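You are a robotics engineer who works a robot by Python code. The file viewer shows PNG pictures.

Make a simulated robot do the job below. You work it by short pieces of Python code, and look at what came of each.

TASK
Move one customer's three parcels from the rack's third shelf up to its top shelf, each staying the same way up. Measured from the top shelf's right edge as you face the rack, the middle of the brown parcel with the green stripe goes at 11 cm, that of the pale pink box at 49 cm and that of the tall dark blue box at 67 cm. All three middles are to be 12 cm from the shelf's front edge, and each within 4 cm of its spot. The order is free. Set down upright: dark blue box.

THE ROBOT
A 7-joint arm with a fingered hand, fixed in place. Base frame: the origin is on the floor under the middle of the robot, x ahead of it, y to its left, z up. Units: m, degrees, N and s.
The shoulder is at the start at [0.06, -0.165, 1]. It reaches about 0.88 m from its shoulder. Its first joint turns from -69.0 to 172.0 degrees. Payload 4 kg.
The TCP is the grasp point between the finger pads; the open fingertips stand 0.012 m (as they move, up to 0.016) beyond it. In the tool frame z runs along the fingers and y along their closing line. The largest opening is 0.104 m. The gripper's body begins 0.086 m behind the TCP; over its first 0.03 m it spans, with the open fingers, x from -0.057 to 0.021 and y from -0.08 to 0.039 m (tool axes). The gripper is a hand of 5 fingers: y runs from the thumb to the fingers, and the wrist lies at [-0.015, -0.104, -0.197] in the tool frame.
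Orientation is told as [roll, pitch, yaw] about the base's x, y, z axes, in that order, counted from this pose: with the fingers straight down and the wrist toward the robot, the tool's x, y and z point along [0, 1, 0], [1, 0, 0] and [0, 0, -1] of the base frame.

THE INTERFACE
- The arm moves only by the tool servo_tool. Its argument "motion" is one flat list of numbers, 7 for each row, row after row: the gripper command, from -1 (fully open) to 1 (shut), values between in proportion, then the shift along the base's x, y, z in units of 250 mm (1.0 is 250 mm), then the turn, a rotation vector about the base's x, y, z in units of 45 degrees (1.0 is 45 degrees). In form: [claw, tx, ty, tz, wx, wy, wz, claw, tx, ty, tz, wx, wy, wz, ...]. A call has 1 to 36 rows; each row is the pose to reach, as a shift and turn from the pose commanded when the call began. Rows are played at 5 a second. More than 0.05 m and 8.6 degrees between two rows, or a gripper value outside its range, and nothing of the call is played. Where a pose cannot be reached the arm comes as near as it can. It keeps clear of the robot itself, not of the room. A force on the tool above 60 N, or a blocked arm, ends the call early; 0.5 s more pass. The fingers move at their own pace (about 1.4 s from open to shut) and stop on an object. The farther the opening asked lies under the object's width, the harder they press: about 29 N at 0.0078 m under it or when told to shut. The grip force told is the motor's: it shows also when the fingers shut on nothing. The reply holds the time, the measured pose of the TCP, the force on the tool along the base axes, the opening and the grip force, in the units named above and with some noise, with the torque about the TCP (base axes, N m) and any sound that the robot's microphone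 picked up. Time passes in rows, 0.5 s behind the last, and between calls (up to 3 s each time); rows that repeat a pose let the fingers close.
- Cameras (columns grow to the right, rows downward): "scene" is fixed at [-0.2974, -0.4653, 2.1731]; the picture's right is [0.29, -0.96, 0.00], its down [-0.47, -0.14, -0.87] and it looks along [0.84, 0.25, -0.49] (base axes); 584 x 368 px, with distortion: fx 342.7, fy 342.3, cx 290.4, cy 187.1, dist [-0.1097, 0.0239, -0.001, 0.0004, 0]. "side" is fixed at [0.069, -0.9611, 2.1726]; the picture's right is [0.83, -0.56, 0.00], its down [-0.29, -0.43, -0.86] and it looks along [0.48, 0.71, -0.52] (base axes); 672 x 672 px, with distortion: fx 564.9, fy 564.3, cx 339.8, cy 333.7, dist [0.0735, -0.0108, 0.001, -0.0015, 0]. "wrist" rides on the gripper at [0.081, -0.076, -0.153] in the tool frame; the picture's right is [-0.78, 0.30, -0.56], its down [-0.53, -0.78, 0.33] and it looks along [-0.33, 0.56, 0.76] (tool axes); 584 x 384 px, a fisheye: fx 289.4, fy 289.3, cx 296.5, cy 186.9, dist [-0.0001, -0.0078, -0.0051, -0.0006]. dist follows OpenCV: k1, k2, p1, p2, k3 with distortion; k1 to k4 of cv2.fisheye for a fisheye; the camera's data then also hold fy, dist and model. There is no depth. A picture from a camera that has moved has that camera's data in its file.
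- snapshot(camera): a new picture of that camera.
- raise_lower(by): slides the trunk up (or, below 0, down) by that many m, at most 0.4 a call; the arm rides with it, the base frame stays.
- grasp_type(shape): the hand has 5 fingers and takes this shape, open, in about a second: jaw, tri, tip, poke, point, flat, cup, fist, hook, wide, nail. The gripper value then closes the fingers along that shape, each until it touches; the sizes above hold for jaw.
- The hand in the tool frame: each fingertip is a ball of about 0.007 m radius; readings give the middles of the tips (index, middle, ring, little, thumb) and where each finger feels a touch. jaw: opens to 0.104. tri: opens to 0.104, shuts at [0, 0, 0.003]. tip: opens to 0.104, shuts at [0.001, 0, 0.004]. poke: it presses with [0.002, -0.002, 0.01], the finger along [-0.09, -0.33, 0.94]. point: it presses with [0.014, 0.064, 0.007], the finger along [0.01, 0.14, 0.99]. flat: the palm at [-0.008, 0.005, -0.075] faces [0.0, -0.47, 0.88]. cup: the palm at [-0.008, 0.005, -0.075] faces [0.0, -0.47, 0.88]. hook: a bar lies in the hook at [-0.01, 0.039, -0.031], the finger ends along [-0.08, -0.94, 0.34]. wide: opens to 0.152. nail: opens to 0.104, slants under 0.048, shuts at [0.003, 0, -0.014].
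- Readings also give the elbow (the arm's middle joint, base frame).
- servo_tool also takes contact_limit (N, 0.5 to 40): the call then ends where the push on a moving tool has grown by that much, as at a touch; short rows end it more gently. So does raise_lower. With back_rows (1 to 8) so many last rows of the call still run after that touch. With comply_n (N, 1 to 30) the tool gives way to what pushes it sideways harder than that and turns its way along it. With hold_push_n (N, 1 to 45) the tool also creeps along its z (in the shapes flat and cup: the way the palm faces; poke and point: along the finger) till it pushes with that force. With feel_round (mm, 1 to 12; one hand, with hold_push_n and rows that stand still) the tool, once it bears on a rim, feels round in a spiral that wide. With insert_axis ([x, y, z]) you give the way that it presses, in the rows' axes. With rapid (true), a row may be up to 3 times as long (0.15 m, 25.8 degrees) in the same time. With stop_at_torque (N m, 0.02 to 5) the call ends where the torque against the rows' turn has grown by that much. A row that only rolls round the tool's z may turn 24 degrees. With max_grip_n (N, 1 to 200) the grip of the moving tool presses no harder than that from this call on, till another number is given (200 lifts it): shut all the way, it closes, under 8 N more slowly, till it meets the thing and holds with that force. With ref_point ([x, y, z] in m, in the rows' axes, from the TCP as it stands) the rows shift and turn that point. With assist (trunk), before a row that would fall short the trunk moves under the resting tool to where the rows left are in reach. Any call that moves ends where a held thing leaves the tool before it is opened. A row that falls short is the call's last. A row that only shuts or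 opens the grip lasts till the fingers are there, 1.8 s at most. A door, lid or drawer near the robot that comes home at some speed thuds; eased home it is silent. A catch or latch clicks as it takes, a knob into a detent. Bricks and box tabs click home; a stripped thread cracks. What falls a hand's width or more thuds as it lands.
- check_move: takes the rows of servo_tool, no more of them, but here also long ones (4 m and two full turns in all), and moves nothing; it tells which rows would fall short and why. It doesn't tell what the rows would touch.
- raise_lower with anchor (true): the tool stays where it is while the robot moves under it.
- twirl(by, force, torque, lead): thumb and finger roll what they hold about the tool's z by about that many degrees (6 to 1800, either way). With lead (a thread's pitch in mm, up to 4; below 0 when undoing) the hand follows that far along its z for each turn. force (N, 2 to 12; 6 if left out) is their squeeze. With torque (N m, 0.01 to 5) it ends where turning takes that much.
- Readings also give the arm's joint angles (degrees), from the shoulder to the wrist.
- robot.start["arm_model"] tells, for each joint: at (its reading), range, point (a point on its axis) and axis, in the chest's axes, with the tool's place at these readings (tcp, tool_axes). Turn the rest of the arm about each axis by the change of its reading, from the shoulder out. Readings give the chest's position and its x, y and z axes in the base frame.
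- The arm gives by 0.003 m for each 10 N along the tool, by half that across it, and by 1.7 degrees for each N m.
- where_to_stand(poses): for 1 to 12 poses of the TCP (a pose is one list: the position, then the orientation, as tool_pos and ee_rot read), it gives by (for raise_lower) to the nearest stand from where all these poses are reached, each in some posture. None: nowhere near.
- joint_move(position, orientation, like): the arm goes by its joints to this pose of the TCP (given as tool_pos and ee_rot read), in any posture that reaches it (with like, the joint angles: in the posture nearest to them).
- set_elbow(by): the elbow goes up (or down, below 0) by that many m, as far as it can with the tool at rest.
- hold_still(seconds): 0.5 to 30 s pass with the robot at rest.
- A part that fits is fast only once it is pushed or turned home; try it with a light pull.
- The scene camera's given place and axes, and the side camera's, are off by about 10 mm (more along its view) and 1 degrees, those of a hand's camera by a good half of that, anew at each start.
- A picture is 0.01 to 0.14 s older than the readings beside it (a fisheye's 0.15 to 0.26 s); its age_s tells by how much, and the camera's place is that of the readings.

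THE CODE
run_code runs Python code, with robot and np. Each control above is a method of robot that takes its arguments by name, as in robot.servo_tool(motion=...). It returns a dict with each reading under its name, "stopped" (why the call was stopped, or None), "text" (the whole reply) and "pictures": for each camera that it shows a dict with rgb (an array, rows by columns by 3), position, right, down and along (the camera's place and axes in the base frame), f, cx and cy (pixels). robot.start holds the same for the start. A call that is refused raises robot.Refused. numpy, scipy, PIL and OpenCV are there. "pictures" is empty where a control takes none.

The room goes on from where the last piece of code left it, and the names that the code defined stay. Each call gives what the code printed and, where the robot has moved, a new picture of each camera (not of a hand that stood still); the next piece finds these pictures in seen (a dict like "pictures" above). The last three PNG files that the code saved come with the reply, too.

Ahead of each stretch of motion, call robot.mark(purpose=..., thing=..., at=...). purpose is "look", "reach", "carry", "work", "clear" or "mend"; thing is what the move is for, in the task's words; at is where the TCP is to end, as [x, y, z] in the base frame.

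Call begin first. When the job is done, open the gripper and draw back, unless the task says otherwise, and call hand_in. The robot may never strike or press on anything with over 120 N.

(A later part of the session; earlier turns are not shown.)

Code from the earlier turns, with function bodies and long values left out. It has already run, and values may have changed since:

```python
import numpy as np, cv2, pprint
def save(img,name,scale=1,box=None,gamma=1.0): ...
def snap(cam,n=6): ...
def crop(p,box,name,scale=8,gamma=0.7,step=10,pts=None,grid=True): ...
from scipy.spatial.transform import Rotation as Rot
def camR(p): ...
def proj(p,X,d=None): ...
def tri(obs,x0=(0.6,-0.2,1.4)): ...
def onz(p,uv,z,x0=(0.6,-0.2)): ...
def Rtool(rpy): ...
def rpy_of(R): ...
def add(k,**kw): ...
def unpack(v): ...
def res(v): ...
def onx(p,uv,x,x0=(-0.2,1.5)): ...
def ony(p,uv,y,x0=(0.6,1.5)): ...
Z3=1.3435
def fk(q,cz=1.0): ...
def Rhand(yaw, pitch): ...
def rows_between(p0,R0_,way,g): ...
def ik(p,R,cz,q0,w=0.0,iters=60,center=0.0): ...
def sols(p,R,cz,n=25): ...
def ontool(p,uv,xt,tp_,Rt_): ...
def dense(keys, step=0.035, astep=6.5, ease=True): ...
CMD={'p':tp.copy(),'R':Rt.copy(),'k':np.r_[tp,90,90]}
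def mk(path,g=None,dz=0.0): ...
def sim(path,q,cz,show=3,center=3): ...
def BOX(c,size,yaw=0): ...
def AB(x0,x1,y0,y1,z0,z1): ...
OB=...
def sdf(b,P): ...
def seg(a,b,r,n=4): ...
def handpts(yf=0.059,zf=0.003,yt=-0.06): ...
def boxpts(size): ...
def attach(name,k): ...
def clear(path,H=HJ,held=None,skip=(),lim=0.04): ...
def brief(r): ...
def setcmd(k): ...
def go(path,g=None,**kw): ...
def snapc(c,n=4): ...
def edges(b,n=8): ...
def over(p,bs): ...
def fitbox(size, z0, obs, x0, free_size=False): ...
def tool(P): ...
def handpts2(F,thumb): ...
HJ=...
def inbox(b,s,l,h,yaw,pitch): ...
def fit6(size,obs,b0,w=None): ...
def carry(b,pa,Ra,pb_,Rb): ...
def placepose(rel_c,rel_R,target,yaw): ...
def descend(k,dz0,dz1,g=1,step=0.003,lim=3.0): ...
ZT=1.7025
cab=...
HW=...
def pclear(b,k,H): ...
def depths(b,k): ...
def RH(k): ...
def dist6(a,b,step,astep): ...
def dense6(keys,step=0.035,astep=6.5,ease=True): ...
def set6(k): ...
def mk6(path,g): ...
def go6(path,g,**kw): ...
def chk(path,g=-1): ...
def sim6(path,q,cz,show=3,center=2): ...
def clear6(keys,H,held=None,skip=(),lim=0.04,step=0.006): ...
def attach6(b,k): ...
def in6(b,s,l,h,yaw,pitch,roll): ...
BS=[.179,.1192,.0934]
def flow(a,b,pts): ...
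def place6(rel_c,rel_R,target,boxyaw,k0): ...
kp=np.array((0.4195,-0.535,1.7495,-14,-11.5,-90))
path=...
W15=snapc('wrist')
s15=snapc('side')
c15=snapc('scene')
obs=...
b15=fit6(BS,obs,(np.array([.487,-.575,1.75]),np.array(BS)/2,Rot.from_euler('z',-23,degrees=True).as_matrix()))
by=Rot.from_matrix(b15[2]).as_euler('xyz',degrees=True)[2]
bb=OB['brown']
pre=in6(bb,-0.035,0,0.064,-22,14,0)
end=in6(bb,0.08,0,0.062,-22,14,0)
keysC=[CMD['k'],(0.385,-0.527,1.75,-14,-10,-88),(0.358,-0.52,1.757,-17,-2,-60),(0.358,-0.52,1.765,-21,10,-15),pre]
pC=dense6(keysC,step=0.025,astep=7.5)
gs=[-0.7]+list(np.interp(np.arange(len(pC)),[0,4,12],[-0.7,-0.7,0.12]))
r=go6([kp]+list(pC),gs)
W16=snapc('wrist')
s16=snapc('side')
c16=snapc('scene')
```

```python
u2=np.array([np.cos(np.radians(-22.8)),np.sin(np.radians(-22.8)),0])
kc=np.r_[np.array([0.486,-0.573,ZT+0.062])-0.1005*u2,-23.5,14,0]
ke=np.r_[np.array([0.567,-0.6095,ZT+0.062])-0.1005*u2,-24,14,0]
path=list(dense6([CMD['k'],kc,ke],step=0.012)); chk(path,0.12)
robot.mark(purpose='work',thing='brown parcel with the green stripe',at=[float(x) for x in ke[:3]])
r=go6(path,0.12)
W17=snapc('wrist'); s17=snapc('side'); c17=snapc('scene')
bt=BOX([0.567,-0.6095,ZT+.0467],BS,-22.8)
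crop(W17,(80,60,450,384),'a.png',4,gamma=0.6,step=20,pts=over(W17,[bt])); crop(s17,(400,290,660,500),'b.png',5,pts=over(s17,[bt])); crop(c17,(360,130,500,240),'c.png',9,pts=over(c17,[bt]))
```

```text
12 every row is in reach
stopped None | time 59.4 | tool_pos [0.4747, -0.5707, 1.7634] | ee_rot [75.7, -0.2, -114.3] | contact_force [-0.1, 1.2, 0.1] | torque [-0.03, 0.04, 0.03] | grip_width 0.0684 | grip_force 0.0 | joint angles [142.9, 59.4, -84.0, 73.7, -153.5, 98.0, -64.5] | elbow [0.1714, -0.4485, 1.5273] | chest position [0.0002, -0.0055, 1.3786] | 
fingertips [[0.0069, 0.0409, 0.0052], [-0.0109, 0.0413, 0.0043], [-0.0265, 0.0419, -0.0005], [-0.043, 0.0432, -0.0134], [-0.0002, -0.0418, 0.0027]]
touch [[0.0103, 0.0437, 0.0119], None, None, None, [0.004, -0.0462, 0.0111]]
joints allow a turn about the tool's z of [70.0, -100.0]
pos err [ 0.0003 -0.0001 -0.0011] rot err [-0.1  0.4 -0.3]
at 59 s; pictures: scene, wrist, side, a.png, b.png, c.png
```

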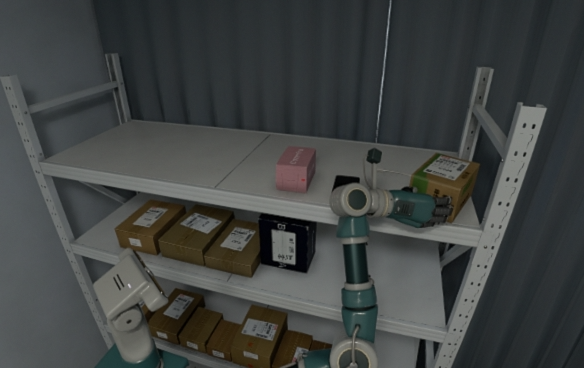

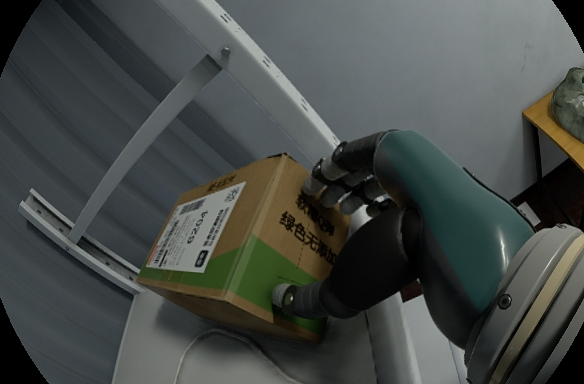

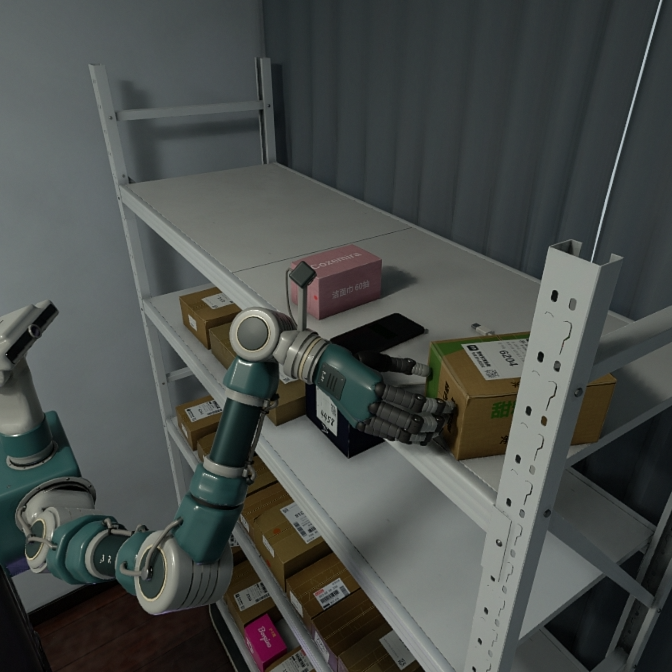

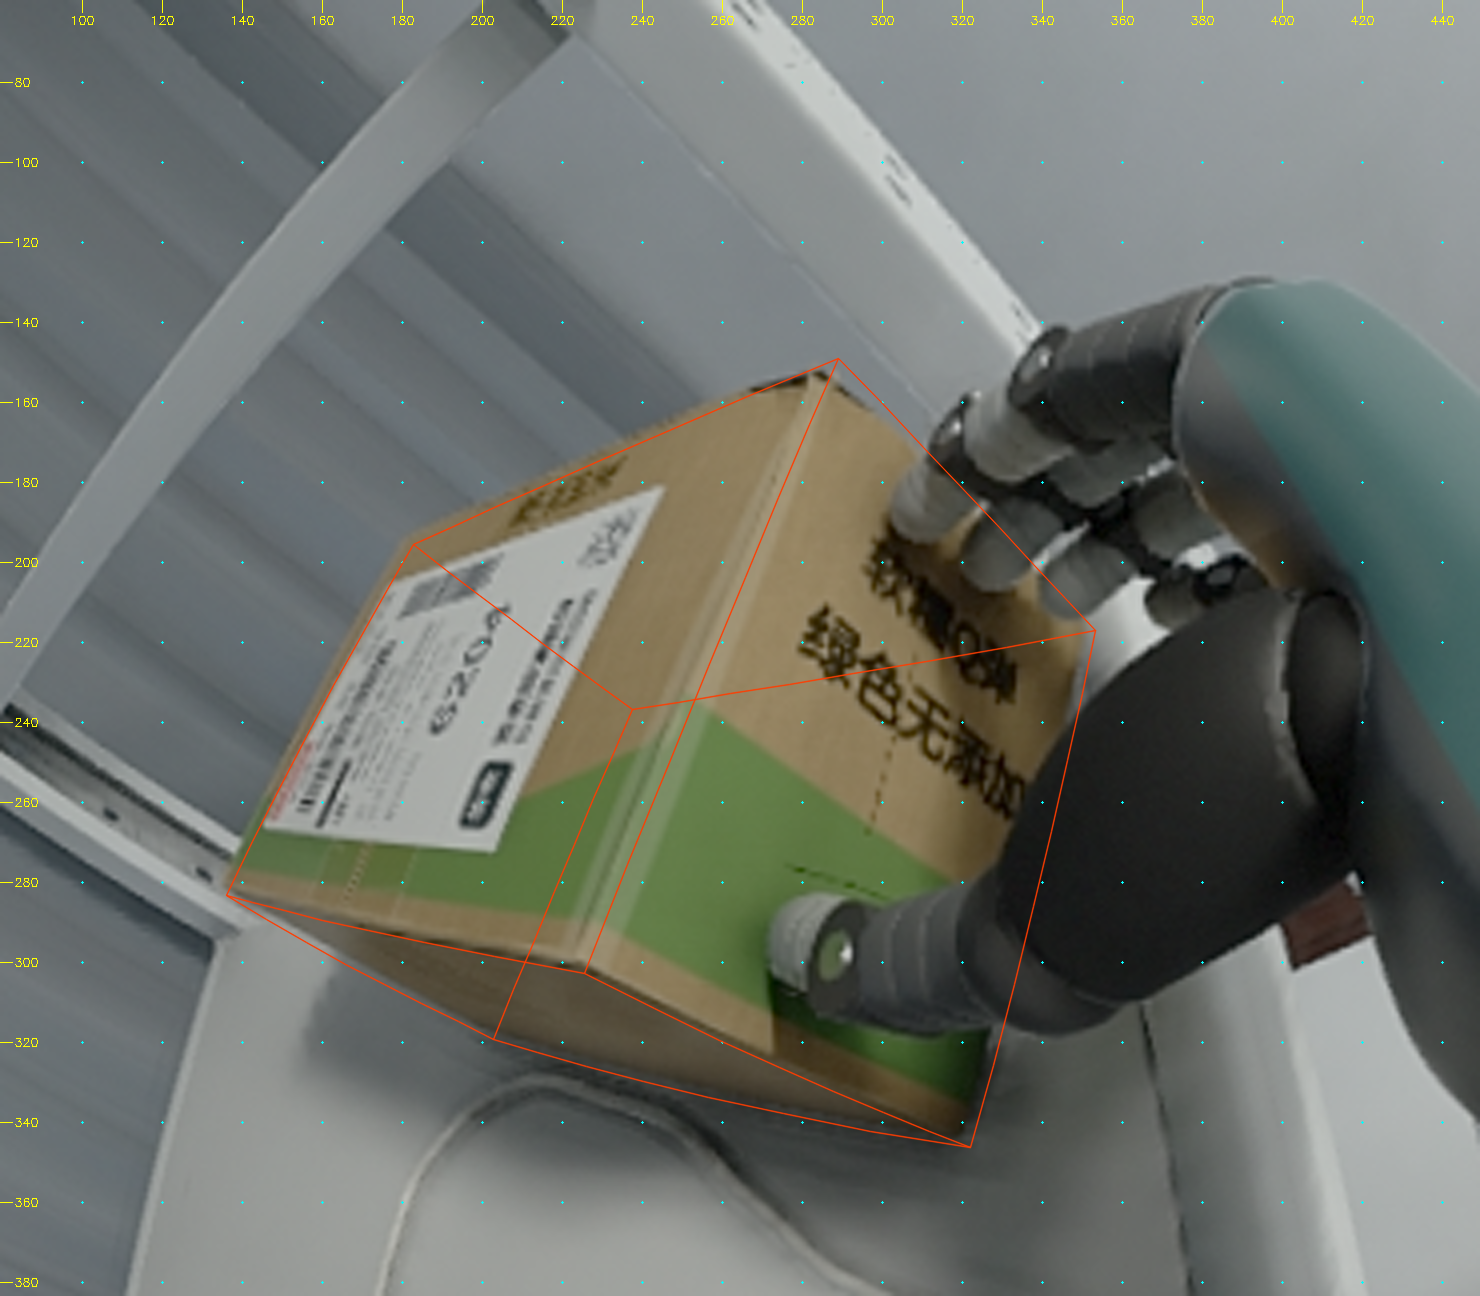

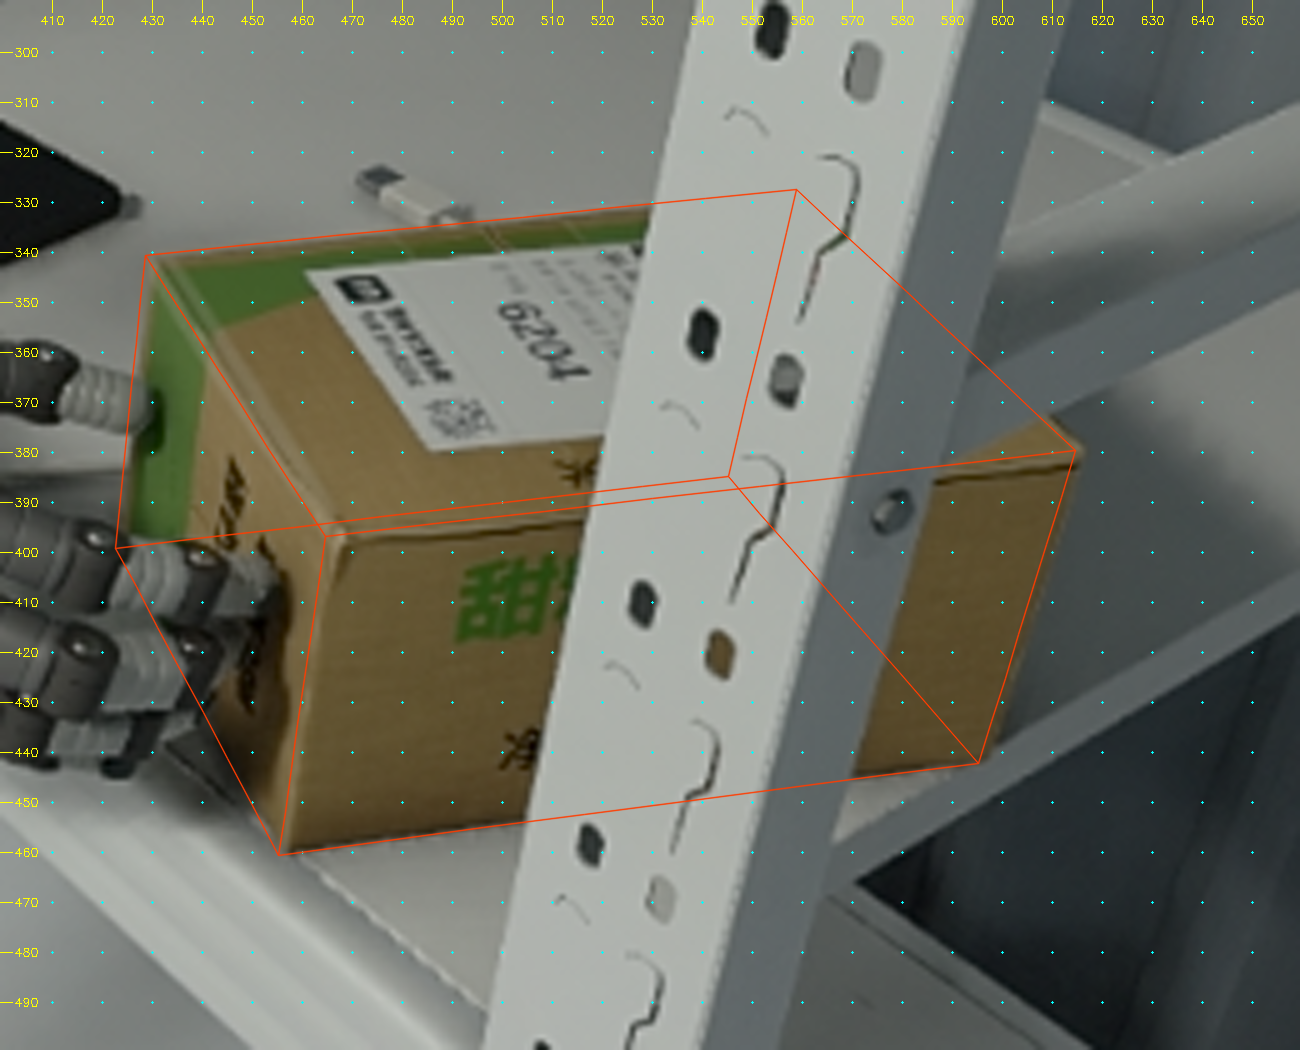

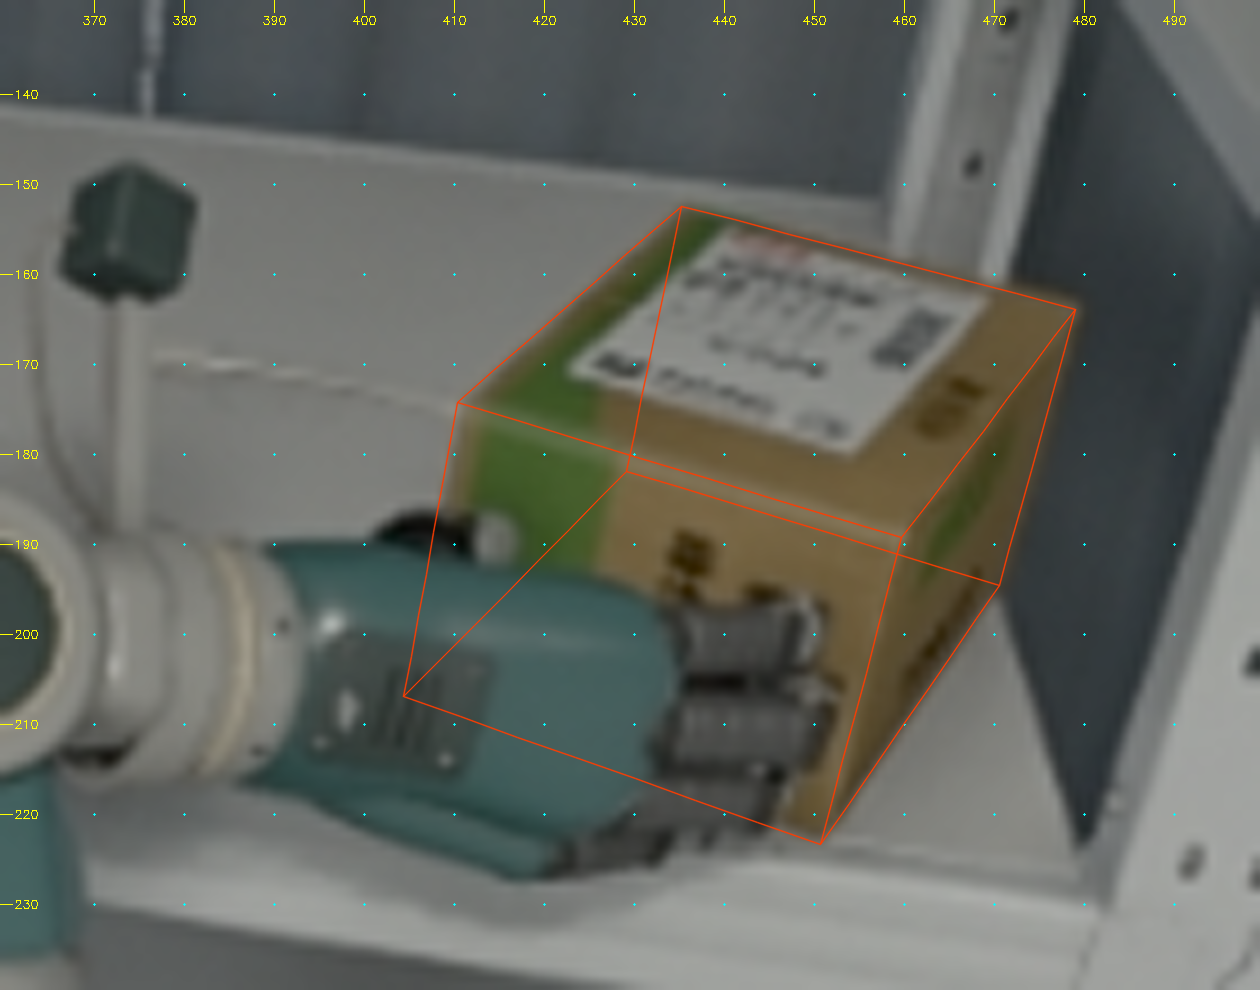

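```python
OB['brown']=BOX([0.569,-0.610,ZT+.0467],BS,-22.8)
OB['top']=AB(.447,.95,-.7,.7,1.66,ZT)
BL=np.array([.170,.121,.1955]); OB['blue']=BOX([.640,-.164,Z3+BL[2]/2],BL,90); bl=OB['blue']
bl_g=in6(bl,0.015,0,0.172,90,-10,0); bl_pre=in6(bl,-0.022,0,0.172,90,-10,0); print(bl_g)
keysD=[CMD['k'],(0.42,-0.545,1.765,-18,12,0),(0.36,-0.50,1.72,0,6,0),(0.345,-0.45,1.58,30,-2,0),(0.43,-0.38,1.522,62,-8,0),(0.57,-0.315,1.516,85,-10,0),(0.632,-0.295,1.5155,90,-10,0),bl_pre]
clear6(keysD,HW,lim=0.05); pD=dense6(keysD,step=0.042,astep=7.5); q=sim6(list(pD)+[bl_g],np.array(r['joint angles']),1.379,2); chk(list(pD)+[bl_g])
```

```text
[  0.64    -0.234    1.5155  90.     -10.       0.    ]
113 {'hand-topbeam': (0.044, 0), 'hand-top': (0.042, 0), 'hand-brown': (0.031, 0), 'hand-blue': (0.031, 112)}
0 [  0.461  -0.565   1.765 -22.963  13.654   0.   ] [ 144.   62.  -85.   76. -152.   98.  -65.] el [ 0.16 -0.45  1.53] wr [ 0.32 -0.39  1.8 ] 
2 [  0.401  -0.534   1.761 -14.281  10.732   0.   ] [ 149.   70.  -80.   91. -144.  101.  -67.] el [ 0.13 -0.48  1.5 ] wr [ 0.24 -0.38  1.78] 
4 [ 0.361 -0.501  1.722 -0.575  6.173  0.   ] [ 146.   83.  -72.  106. -130.   98.  -67.] el [ 0.09 -0.5   1.43] wr [ 0.16 -0.39  1.73] 
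6 [ 0.35  -0.477  1.657 13.301  2.168  0.   ] [ 139.   99.  -67.  117. -115.   82.  -66.] el [ 0.03 -0.5   1.36] wr [ 0.13 -0.42  1.65] 
8 [ 0.345 -0.455  1.588 27.298 -1.389  0.   ] [134. 116. -72. 123. -98.  61. -74.] el [-0.04 -0.48  1.29] wr [ 0.12 -0.45  1.57] 
10 [ 0.36  -0.427  1.552 41.41  -4.467  0.   ] [134. 121. -82. 122. -81.  47. -89.] el [-0.06 -0.47  1.27] wr [ 0.14 -0.48  1.52] 
12 [ 0.405 -0.396  1.527 55.606 -7.12   0.   ] [ 135.  117.  -96.  117.  -62.   38. -108.] el [-0.03 -0.48  1.28] wr [ 0.21 -0.5   1.49] 
14 [ 0.466 -0.36   1.519 69.887 -8.871  0.   ] [ 141.  105. -113.  106.  -37.   36. -133.] el [ 0.02 -0.5   1.32] wr [ 0.3  -0.5   1.47] 
16 [ 0.54  -0.327  1.517 81.493 -9.883  0.   ] [ 138.   86. -126.   91.    1.   40. -165.] el [ 0.09 -0.5   1.4 ] wr [ 0.41 -0.5   1.47] 
18 [  0.617  -0.303   1.516  89.257 -10.      0.   ] [ 109.   69. -102.   70.    8.   51. -170.] el [ 0.19 -0.47  1.42] wr [ 0.51 -0.49  1.47] 
20 [  0.64   -0.271   1.515  90.    -10.      0.   ] [ 102.   65.  -93.   68.    4.   48. -168.] el [ 0.22 -0.46  1.41] wr [ 0.54 -0.46  1.47] 
21 [  0.64   -0.234   1.515  90.    -10.      0.   ] [  99.   64.  -89.   74.    2.   42. -167.] el [ 0.22 -0.46  1.41] wr [ 0.54 -0.43  1.47] 
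22 every row is in reach
at 59 s; pictures: scene, wrist, side
```

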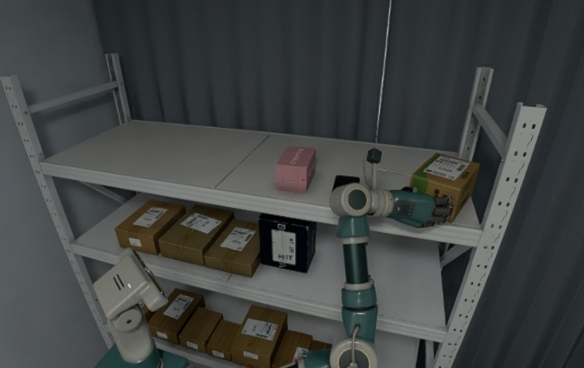

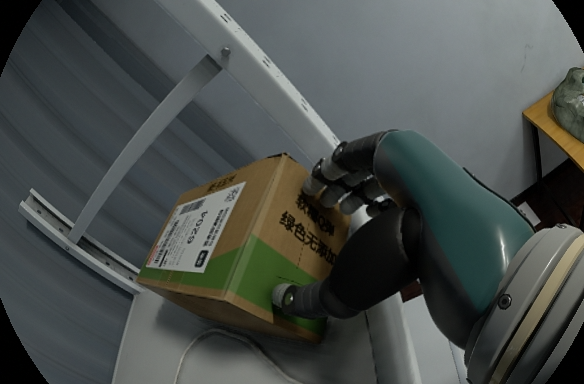

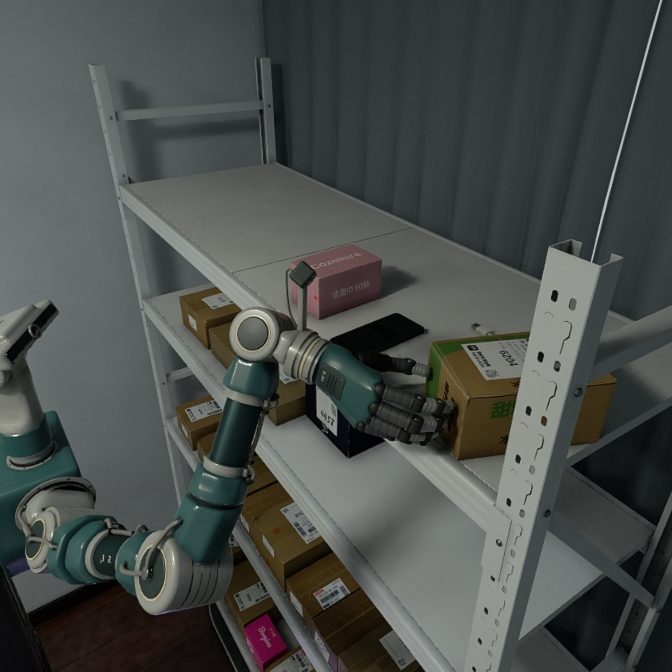

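```python
robot.mark(purpose='reach',thing='tall dark blue box',at=[float(x) for x in bl_g[:3]])
r=go6(pD,np.interp(np.arange(len(pD)),[0,3,13],[0.12,0.12,-1]))
W18=snapc('wrist'); s18=snapc('side'); c18=snapc('scene')
crop(W18,(60,20,450,384),'a.png',4,gamma=0.45,step=20,pts=over(W18,[bl])); crop(s18,(280,340,500,560),'b.png',5,pts=over(s18,[bl])); crop(c18,(240,195,400,310),'c.png',8,pts=over(c18,[bl]))
```

```text
stopped None | time 64.1 | tool_pos [0.6378, -0.2702, 1.5153] | ee_rot [100.0, -0.2, -0.2] | contact_force [-0.2, -0.9, -0.3] | torque [0.03, 0.02, -0.01] | grip_width 0.1514 | grip_force 0.0 | joint angles [103.9, 65.6, -95.2, 71.2, 5.6, 46.4, -169.6] | elbow [0.2129, -0.4685, 1.4179] | chest position [0.0016, -0.0056, 1.3818] | 
fingertips [[0.0059, 0.0827, -0.0141], [-0.0108, 0.0827, -0.0137], [-0.0281, 0.0827, -0.0176], [-0.045, 0.0761, -0.0362], [-0.0001, -0.0831, -0.0147]]
joints allow a turn about the tool's z of [80.0, 0.0]
pos err [-0.0022  0.0008 -0.0002] rot err [-0.  -0.2 -0.2]
at 64 s; pictures: scene, wrist, side, a.png, b.png, c.png
```

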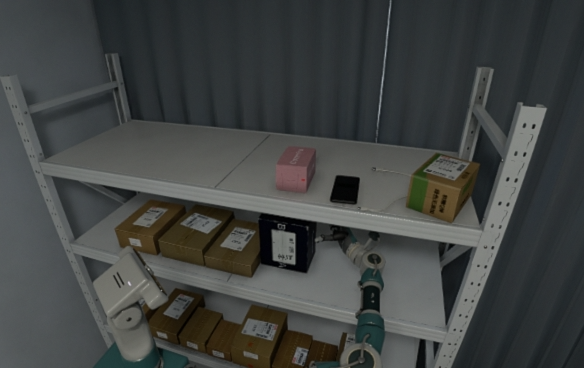

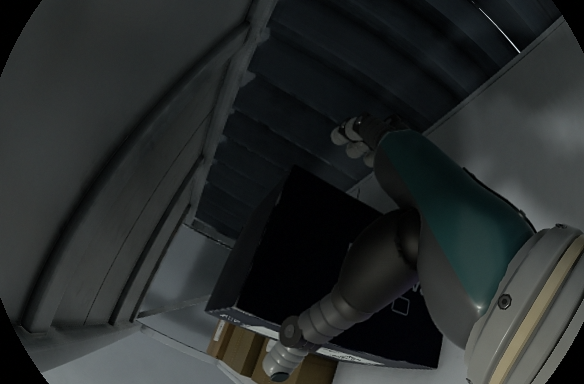

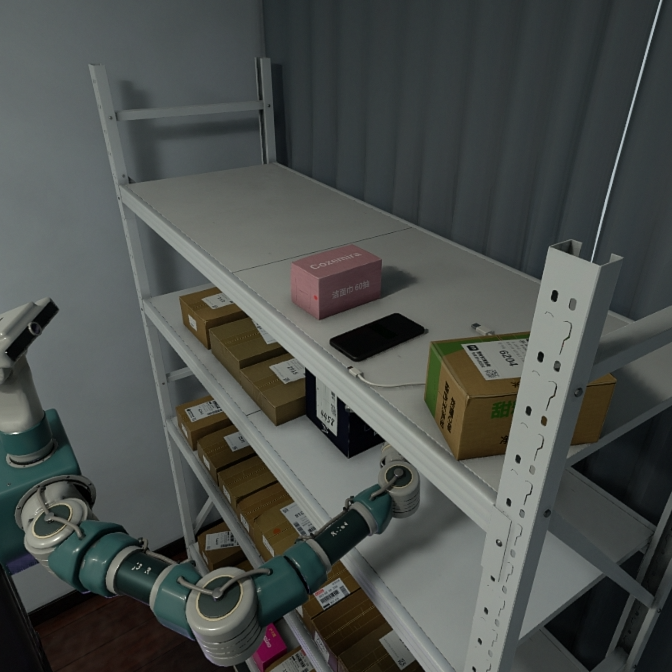

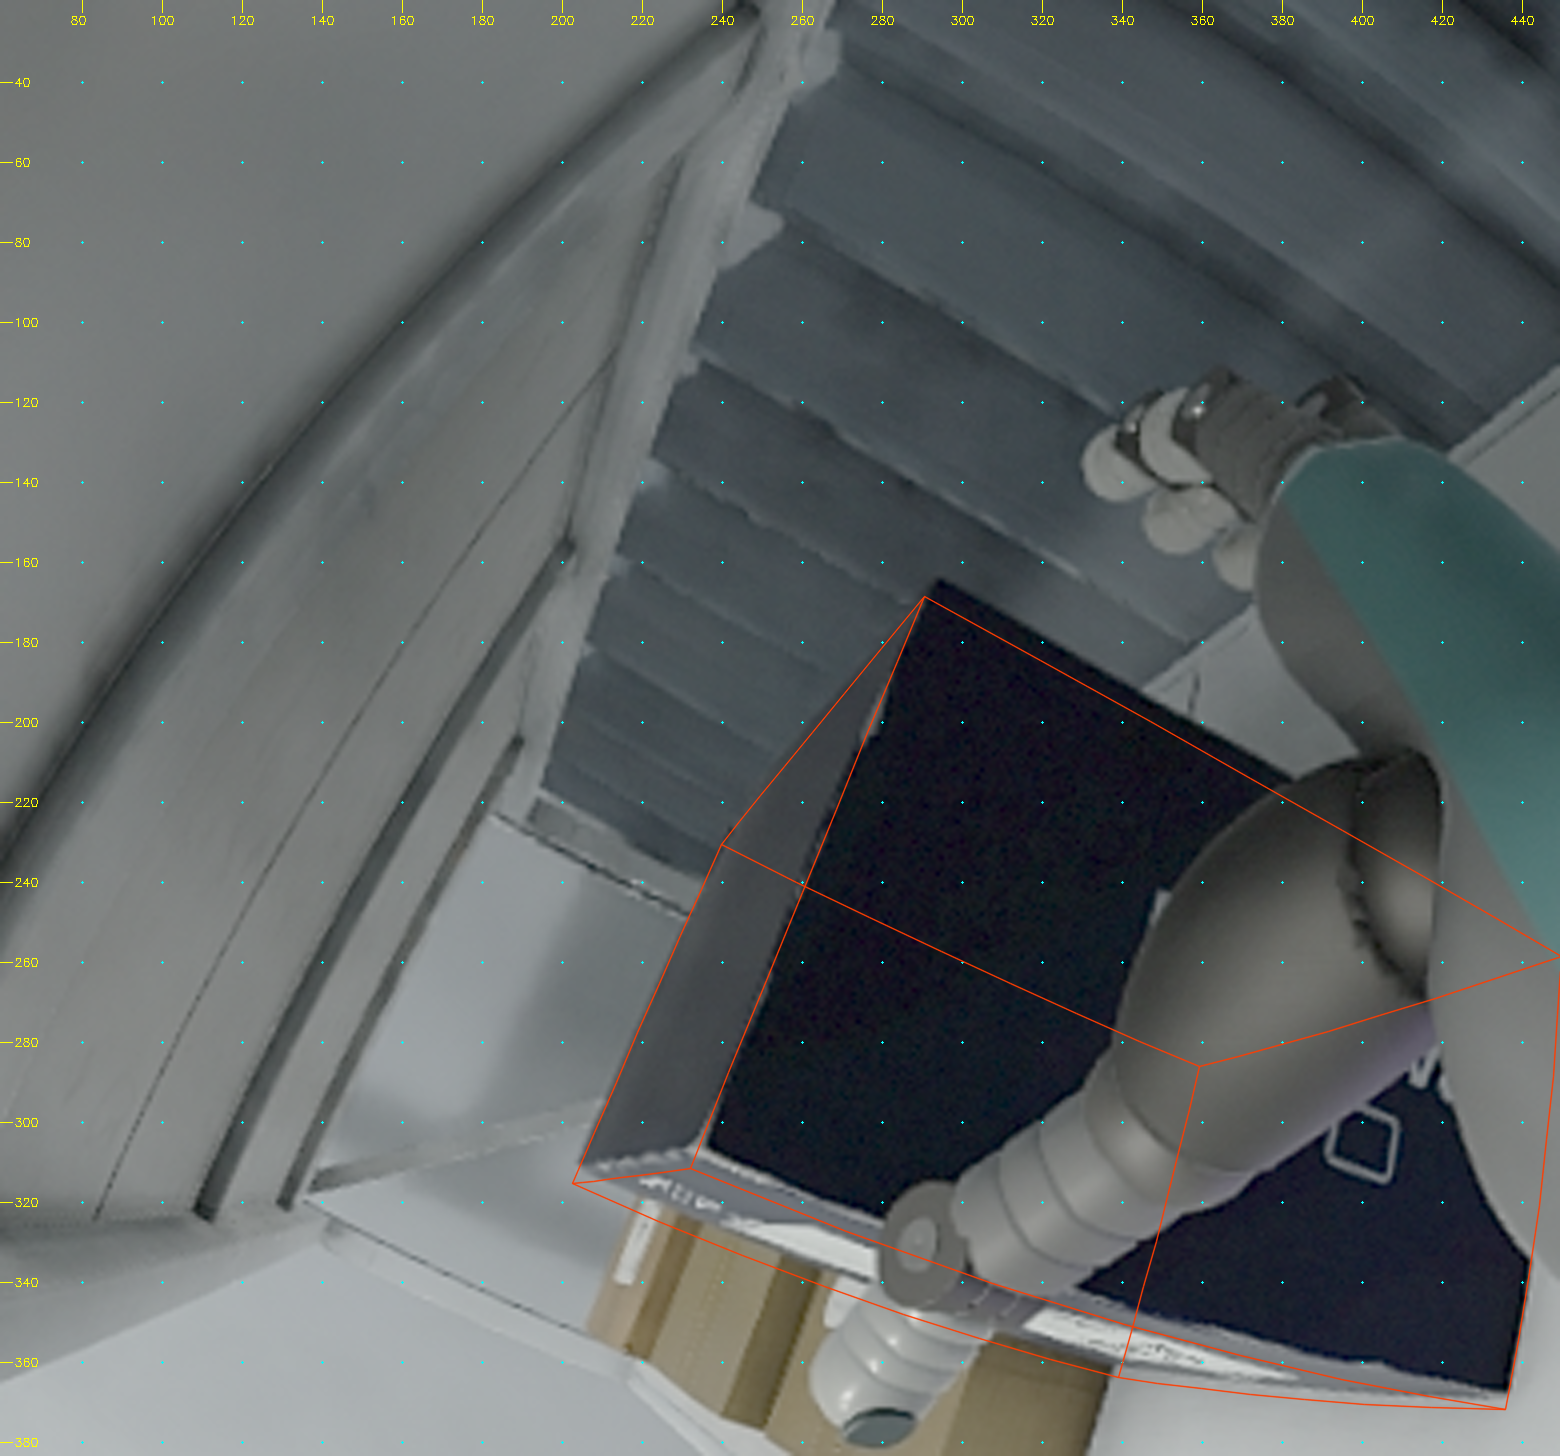

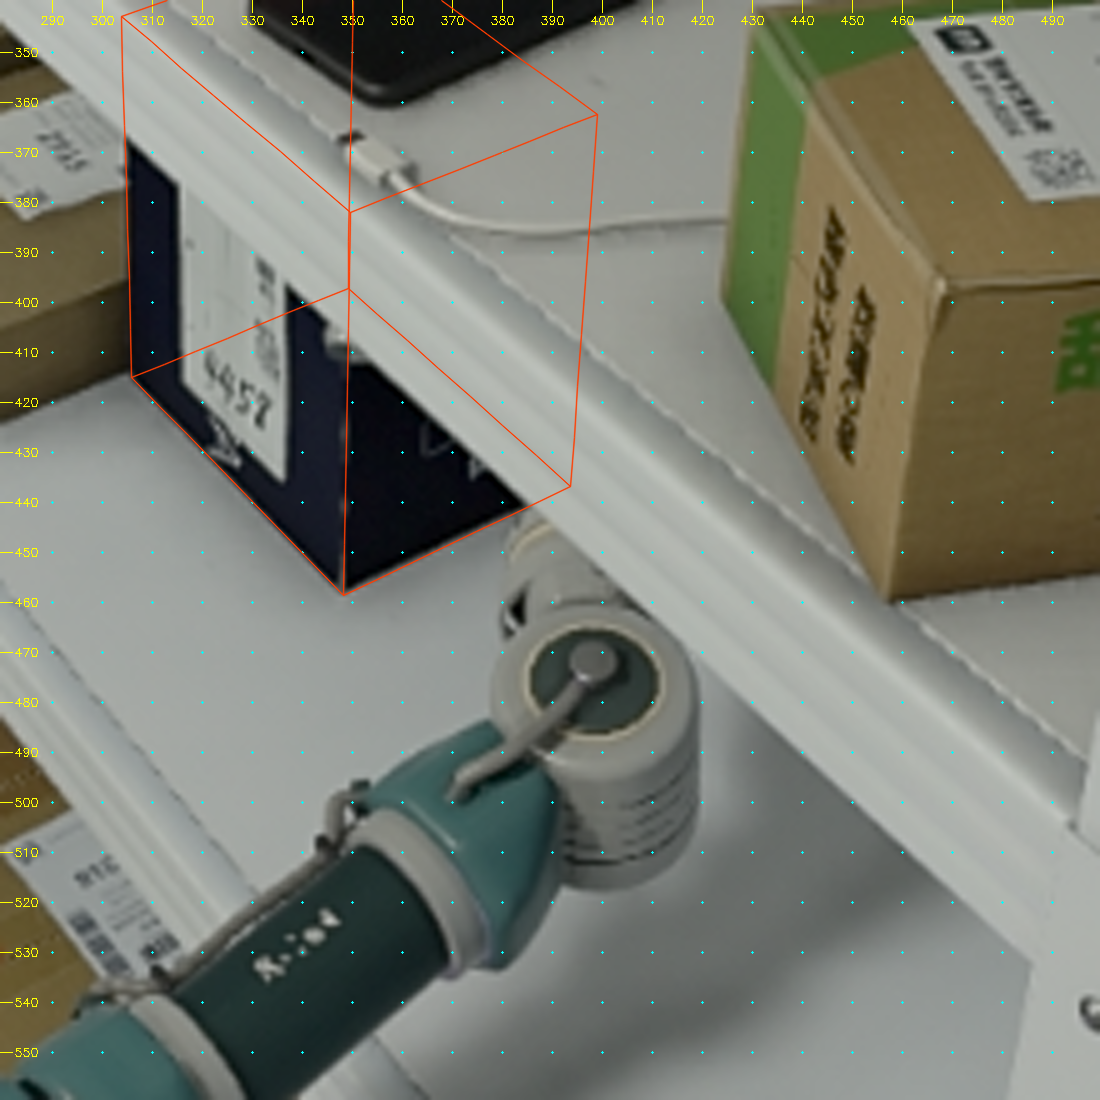

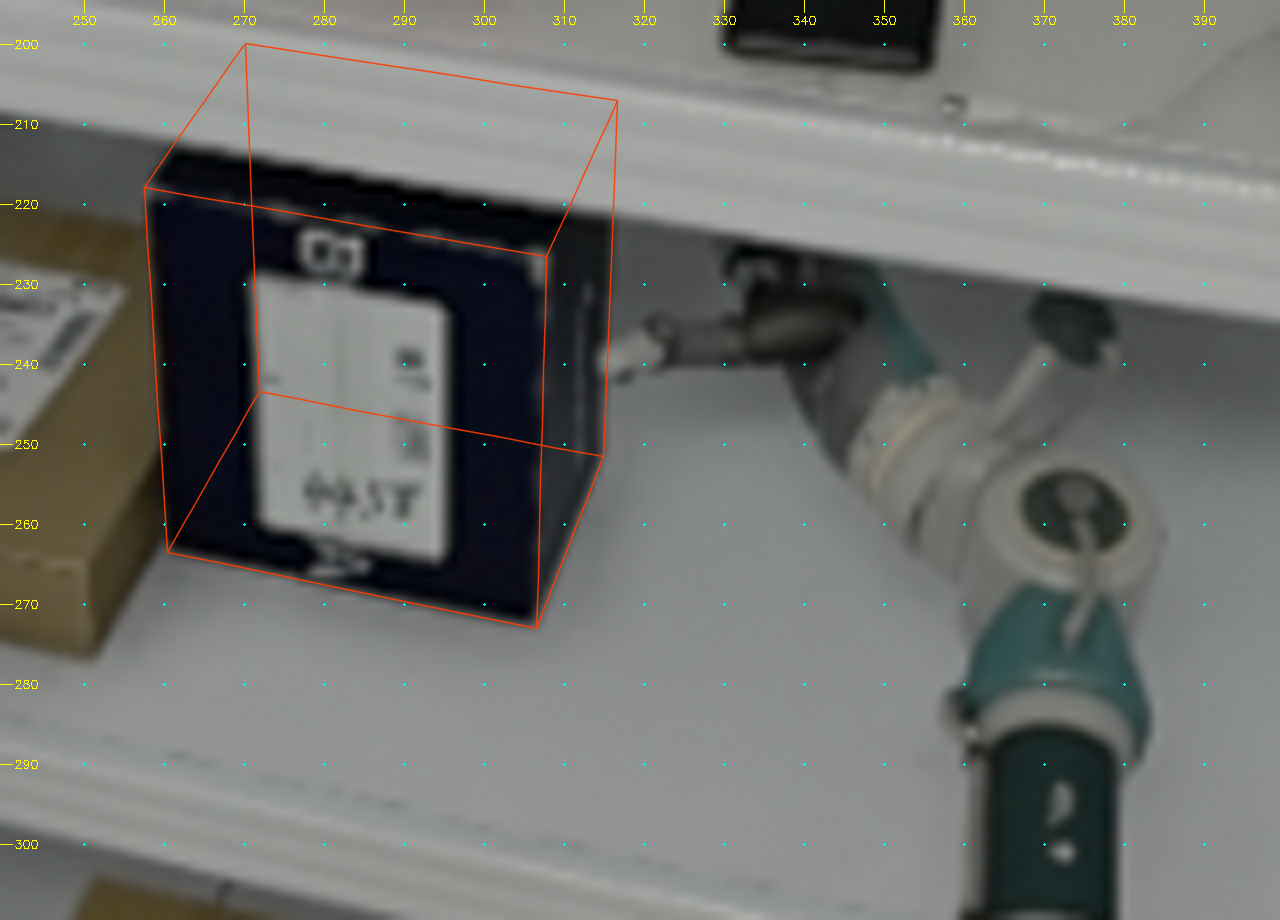

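```python
obs=[(W18,(-1,-1,1),(294,164)),(W18,(-1,1,1),(234.5,306.5)),(W18,(1,1,1),(204,311.5)),(W18,(1,-1,1),(240.5,229.5)),(W18,(-1,1,-1),(436.5,369))]
bw,yw_=fitbox(BL,Z3,obs,(0.64,-0.164,90))
obs2=obs+[(c18,(-1,1,-1),(306.5,272.3)),(c18,(1,1,1),(258.3,218)),(c18,(-1,1,1),(308,226)),(c18,(-1,-1,-1),(314.7,251.5)),(s18,(-1,1,-1),(348.5,458)),(s18,(1,1,-1),(305.5,414.5))]
bw2,yw2=fitbox(BL,Z3,obs2,(0.64,-0.164,90),True)
p18=np.array(r['tool_pos']); R18=Rtool(r['ee_rot'])
for b_ in (bw,bw2): print(((np.array([[-1,-1,1],[-1,1,1]])*b_[1])@b_[2].T+b_[0]).round(4))
```

```text
[ 0.6439 -0.165  89.7976] [-1.4  0.6 -0.1  0.1  0.   0.8  0.8 -1.8  0.6 -0.6]
[ 0.644  -0.1628 90.033   0.1728  0.1221  0.1951] [-1.1  0.5  0.2  0.5 -0.2  1.6  0.4 -1.   0.2 -0.6  0.4  0.1 -1.1 -0.7  0.2  0.1  0.5 -0.7  1.2 -0.1  1.1 -0.6]
[[ 0.7041 -0.2502  1.539 ]
 [ 0.5831 -0.2498  1.539 ]]
[[ 0.7051 -0.2492  1.5386]
 [ 0.583  -0.2492  1.5386]]
at 64 s; pictures: none, as the robot has not moved
```

```python
BL=np.array([.171,.1215,.1953]); OB['blue']=BOX([.6437,-.1642,Z3+BL[2]/2],BL,90); bl=OB['blue']
CMD['k'][:3]+=np.array([-0.002,0.0007,0]); set6(CMD['k'])
bl_g=in6(bl,0.015,0.0005,0.172,90,-10,0); print(bl_g)
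p=list(dense6([CMD['k'],bl_g+[0,-0.02,0,0,0,0],bl_g],step=0.014)); chk(p)
robot.mark(purpose='reach',thing='tall dark blue box',at=[float(x) for x in bl_g[:3]])
r=go6(p+[bl_g]*5,[-1]*len(p)+[1]*5)
W19=snapc('wrist'); c19=snapc('scene')
crop(W19,(160,80,480,384),'a.png',4,gamma=0.45,step=20,pts=over(W19,[bl])); crop(c19,(250,195,370,290),'c.png',9,pts=over(c19,[bl]))
```

```text
[  0.6432  -0.2347   1.5155  90.     -10.       0.    ]
5 every row is in reach
stopped None | time 67.7 | tool_pos [0.6454, -0.235, 1.5157] | ee_rot [99.9, -0.5, 0.0] | contact_force [-0.6, -3.7, 0.9] | torque [-0.08, -0.23, 0.03] | grip_width 0.1169 | grip_force 18.0 | joint angles [96.9, 63.9, -85.3, 74.9, -0.5, 41.1, -166.8] | elbow [0.2257, -0.4631, 1.4059] | chest position [0.0032, -0.0053, 1.3845] | 
mean force [0.44, -1.87, -0.14]
fingertips [[0.0063, 0.0647, -0.0006], [-0.0113, 0.0628, 0.0021], [-0.0277, 0.0627, -0.001], [-0.0428, 0.0589, -0.0201], [0.0049, -0.0722, -0.0054]]
touch [[0.0066, 0.0575, -0.0114], [-0.0108, 0.0578, 0.0031], [-0.0266, 0.0577, -0.0014], [-0.0427, 0.0565, -0.0187], [0.0055, -0.0681, -0.0057]]
joints allow a turn about the tool's z of [80.0, -10.0]
pos err [ 0.0022 -0.0003  0.0002] rot err [-0.1 -0.5 -0. ]
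at 68 s; pictures: scene, wrist, side, a.png, c.png
```

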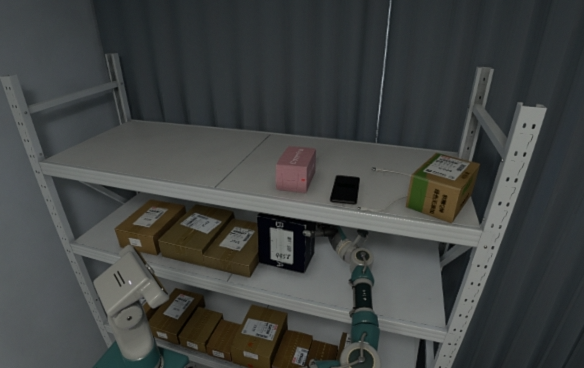

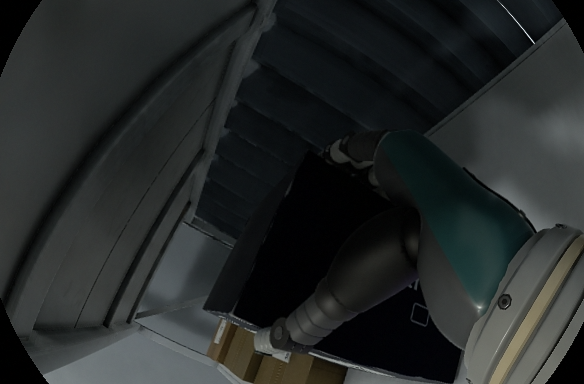

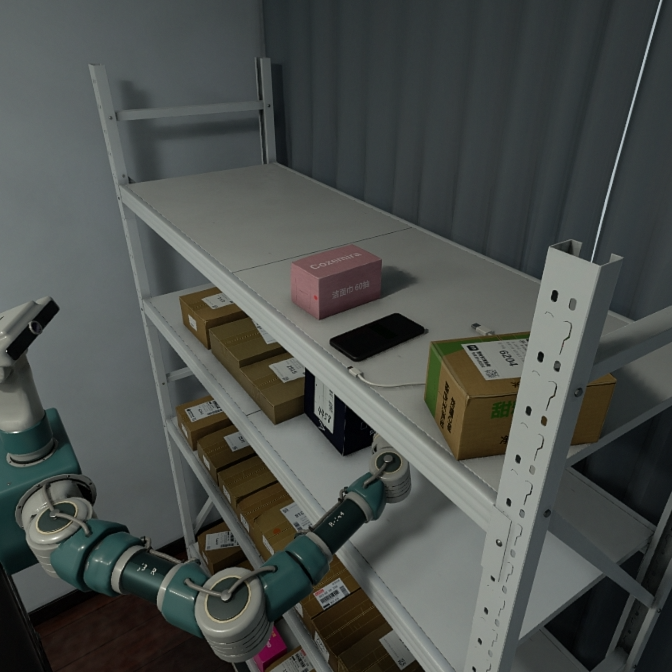

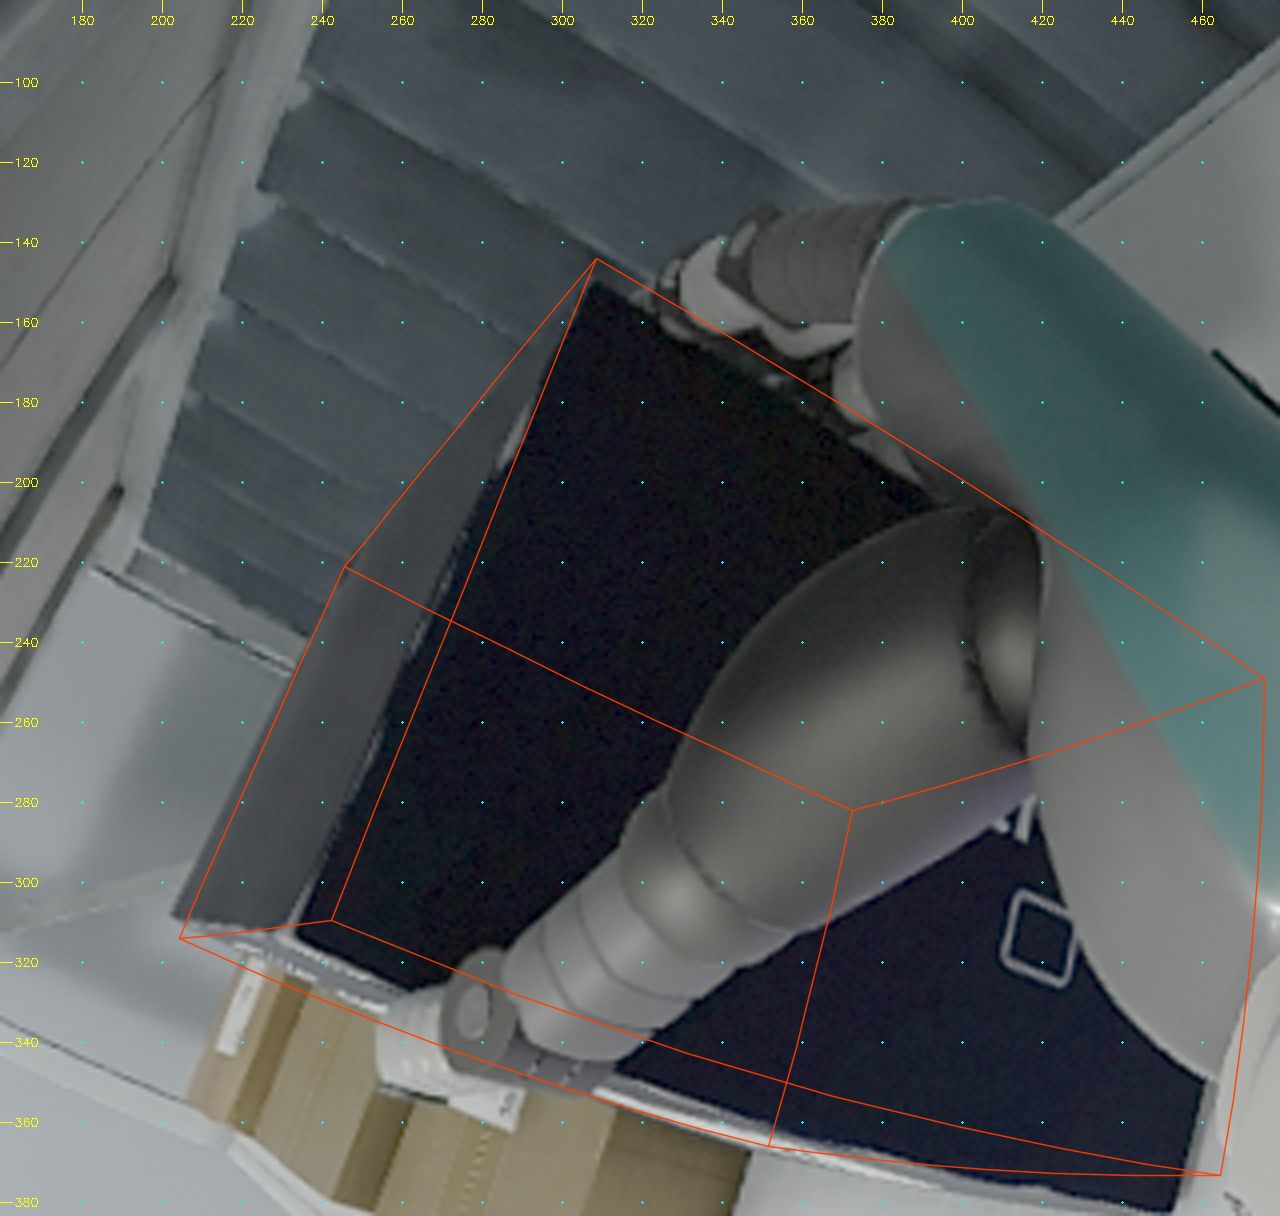

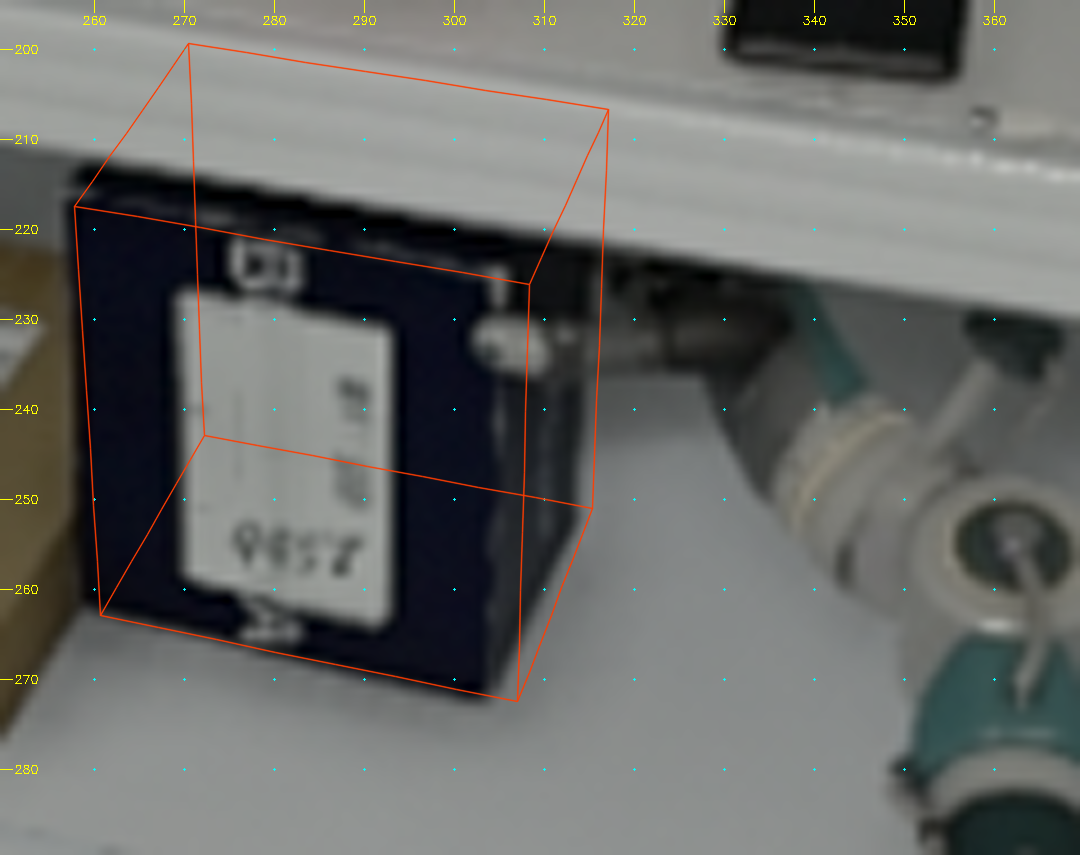

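```python
s19=snapc('side')
crop(s19,(270,350,400,480),'b.png',9,gamma=0.5,pts=over(s19,[bl]))
crop(W19,(195,270,345,384),'a.png',9,gamma=0.45)
crop(W19,(285,125,405,215),'c.png',10,gamma=0.4)
```

```text
at 68 s; pictures: b.png, a.png, c.png
```

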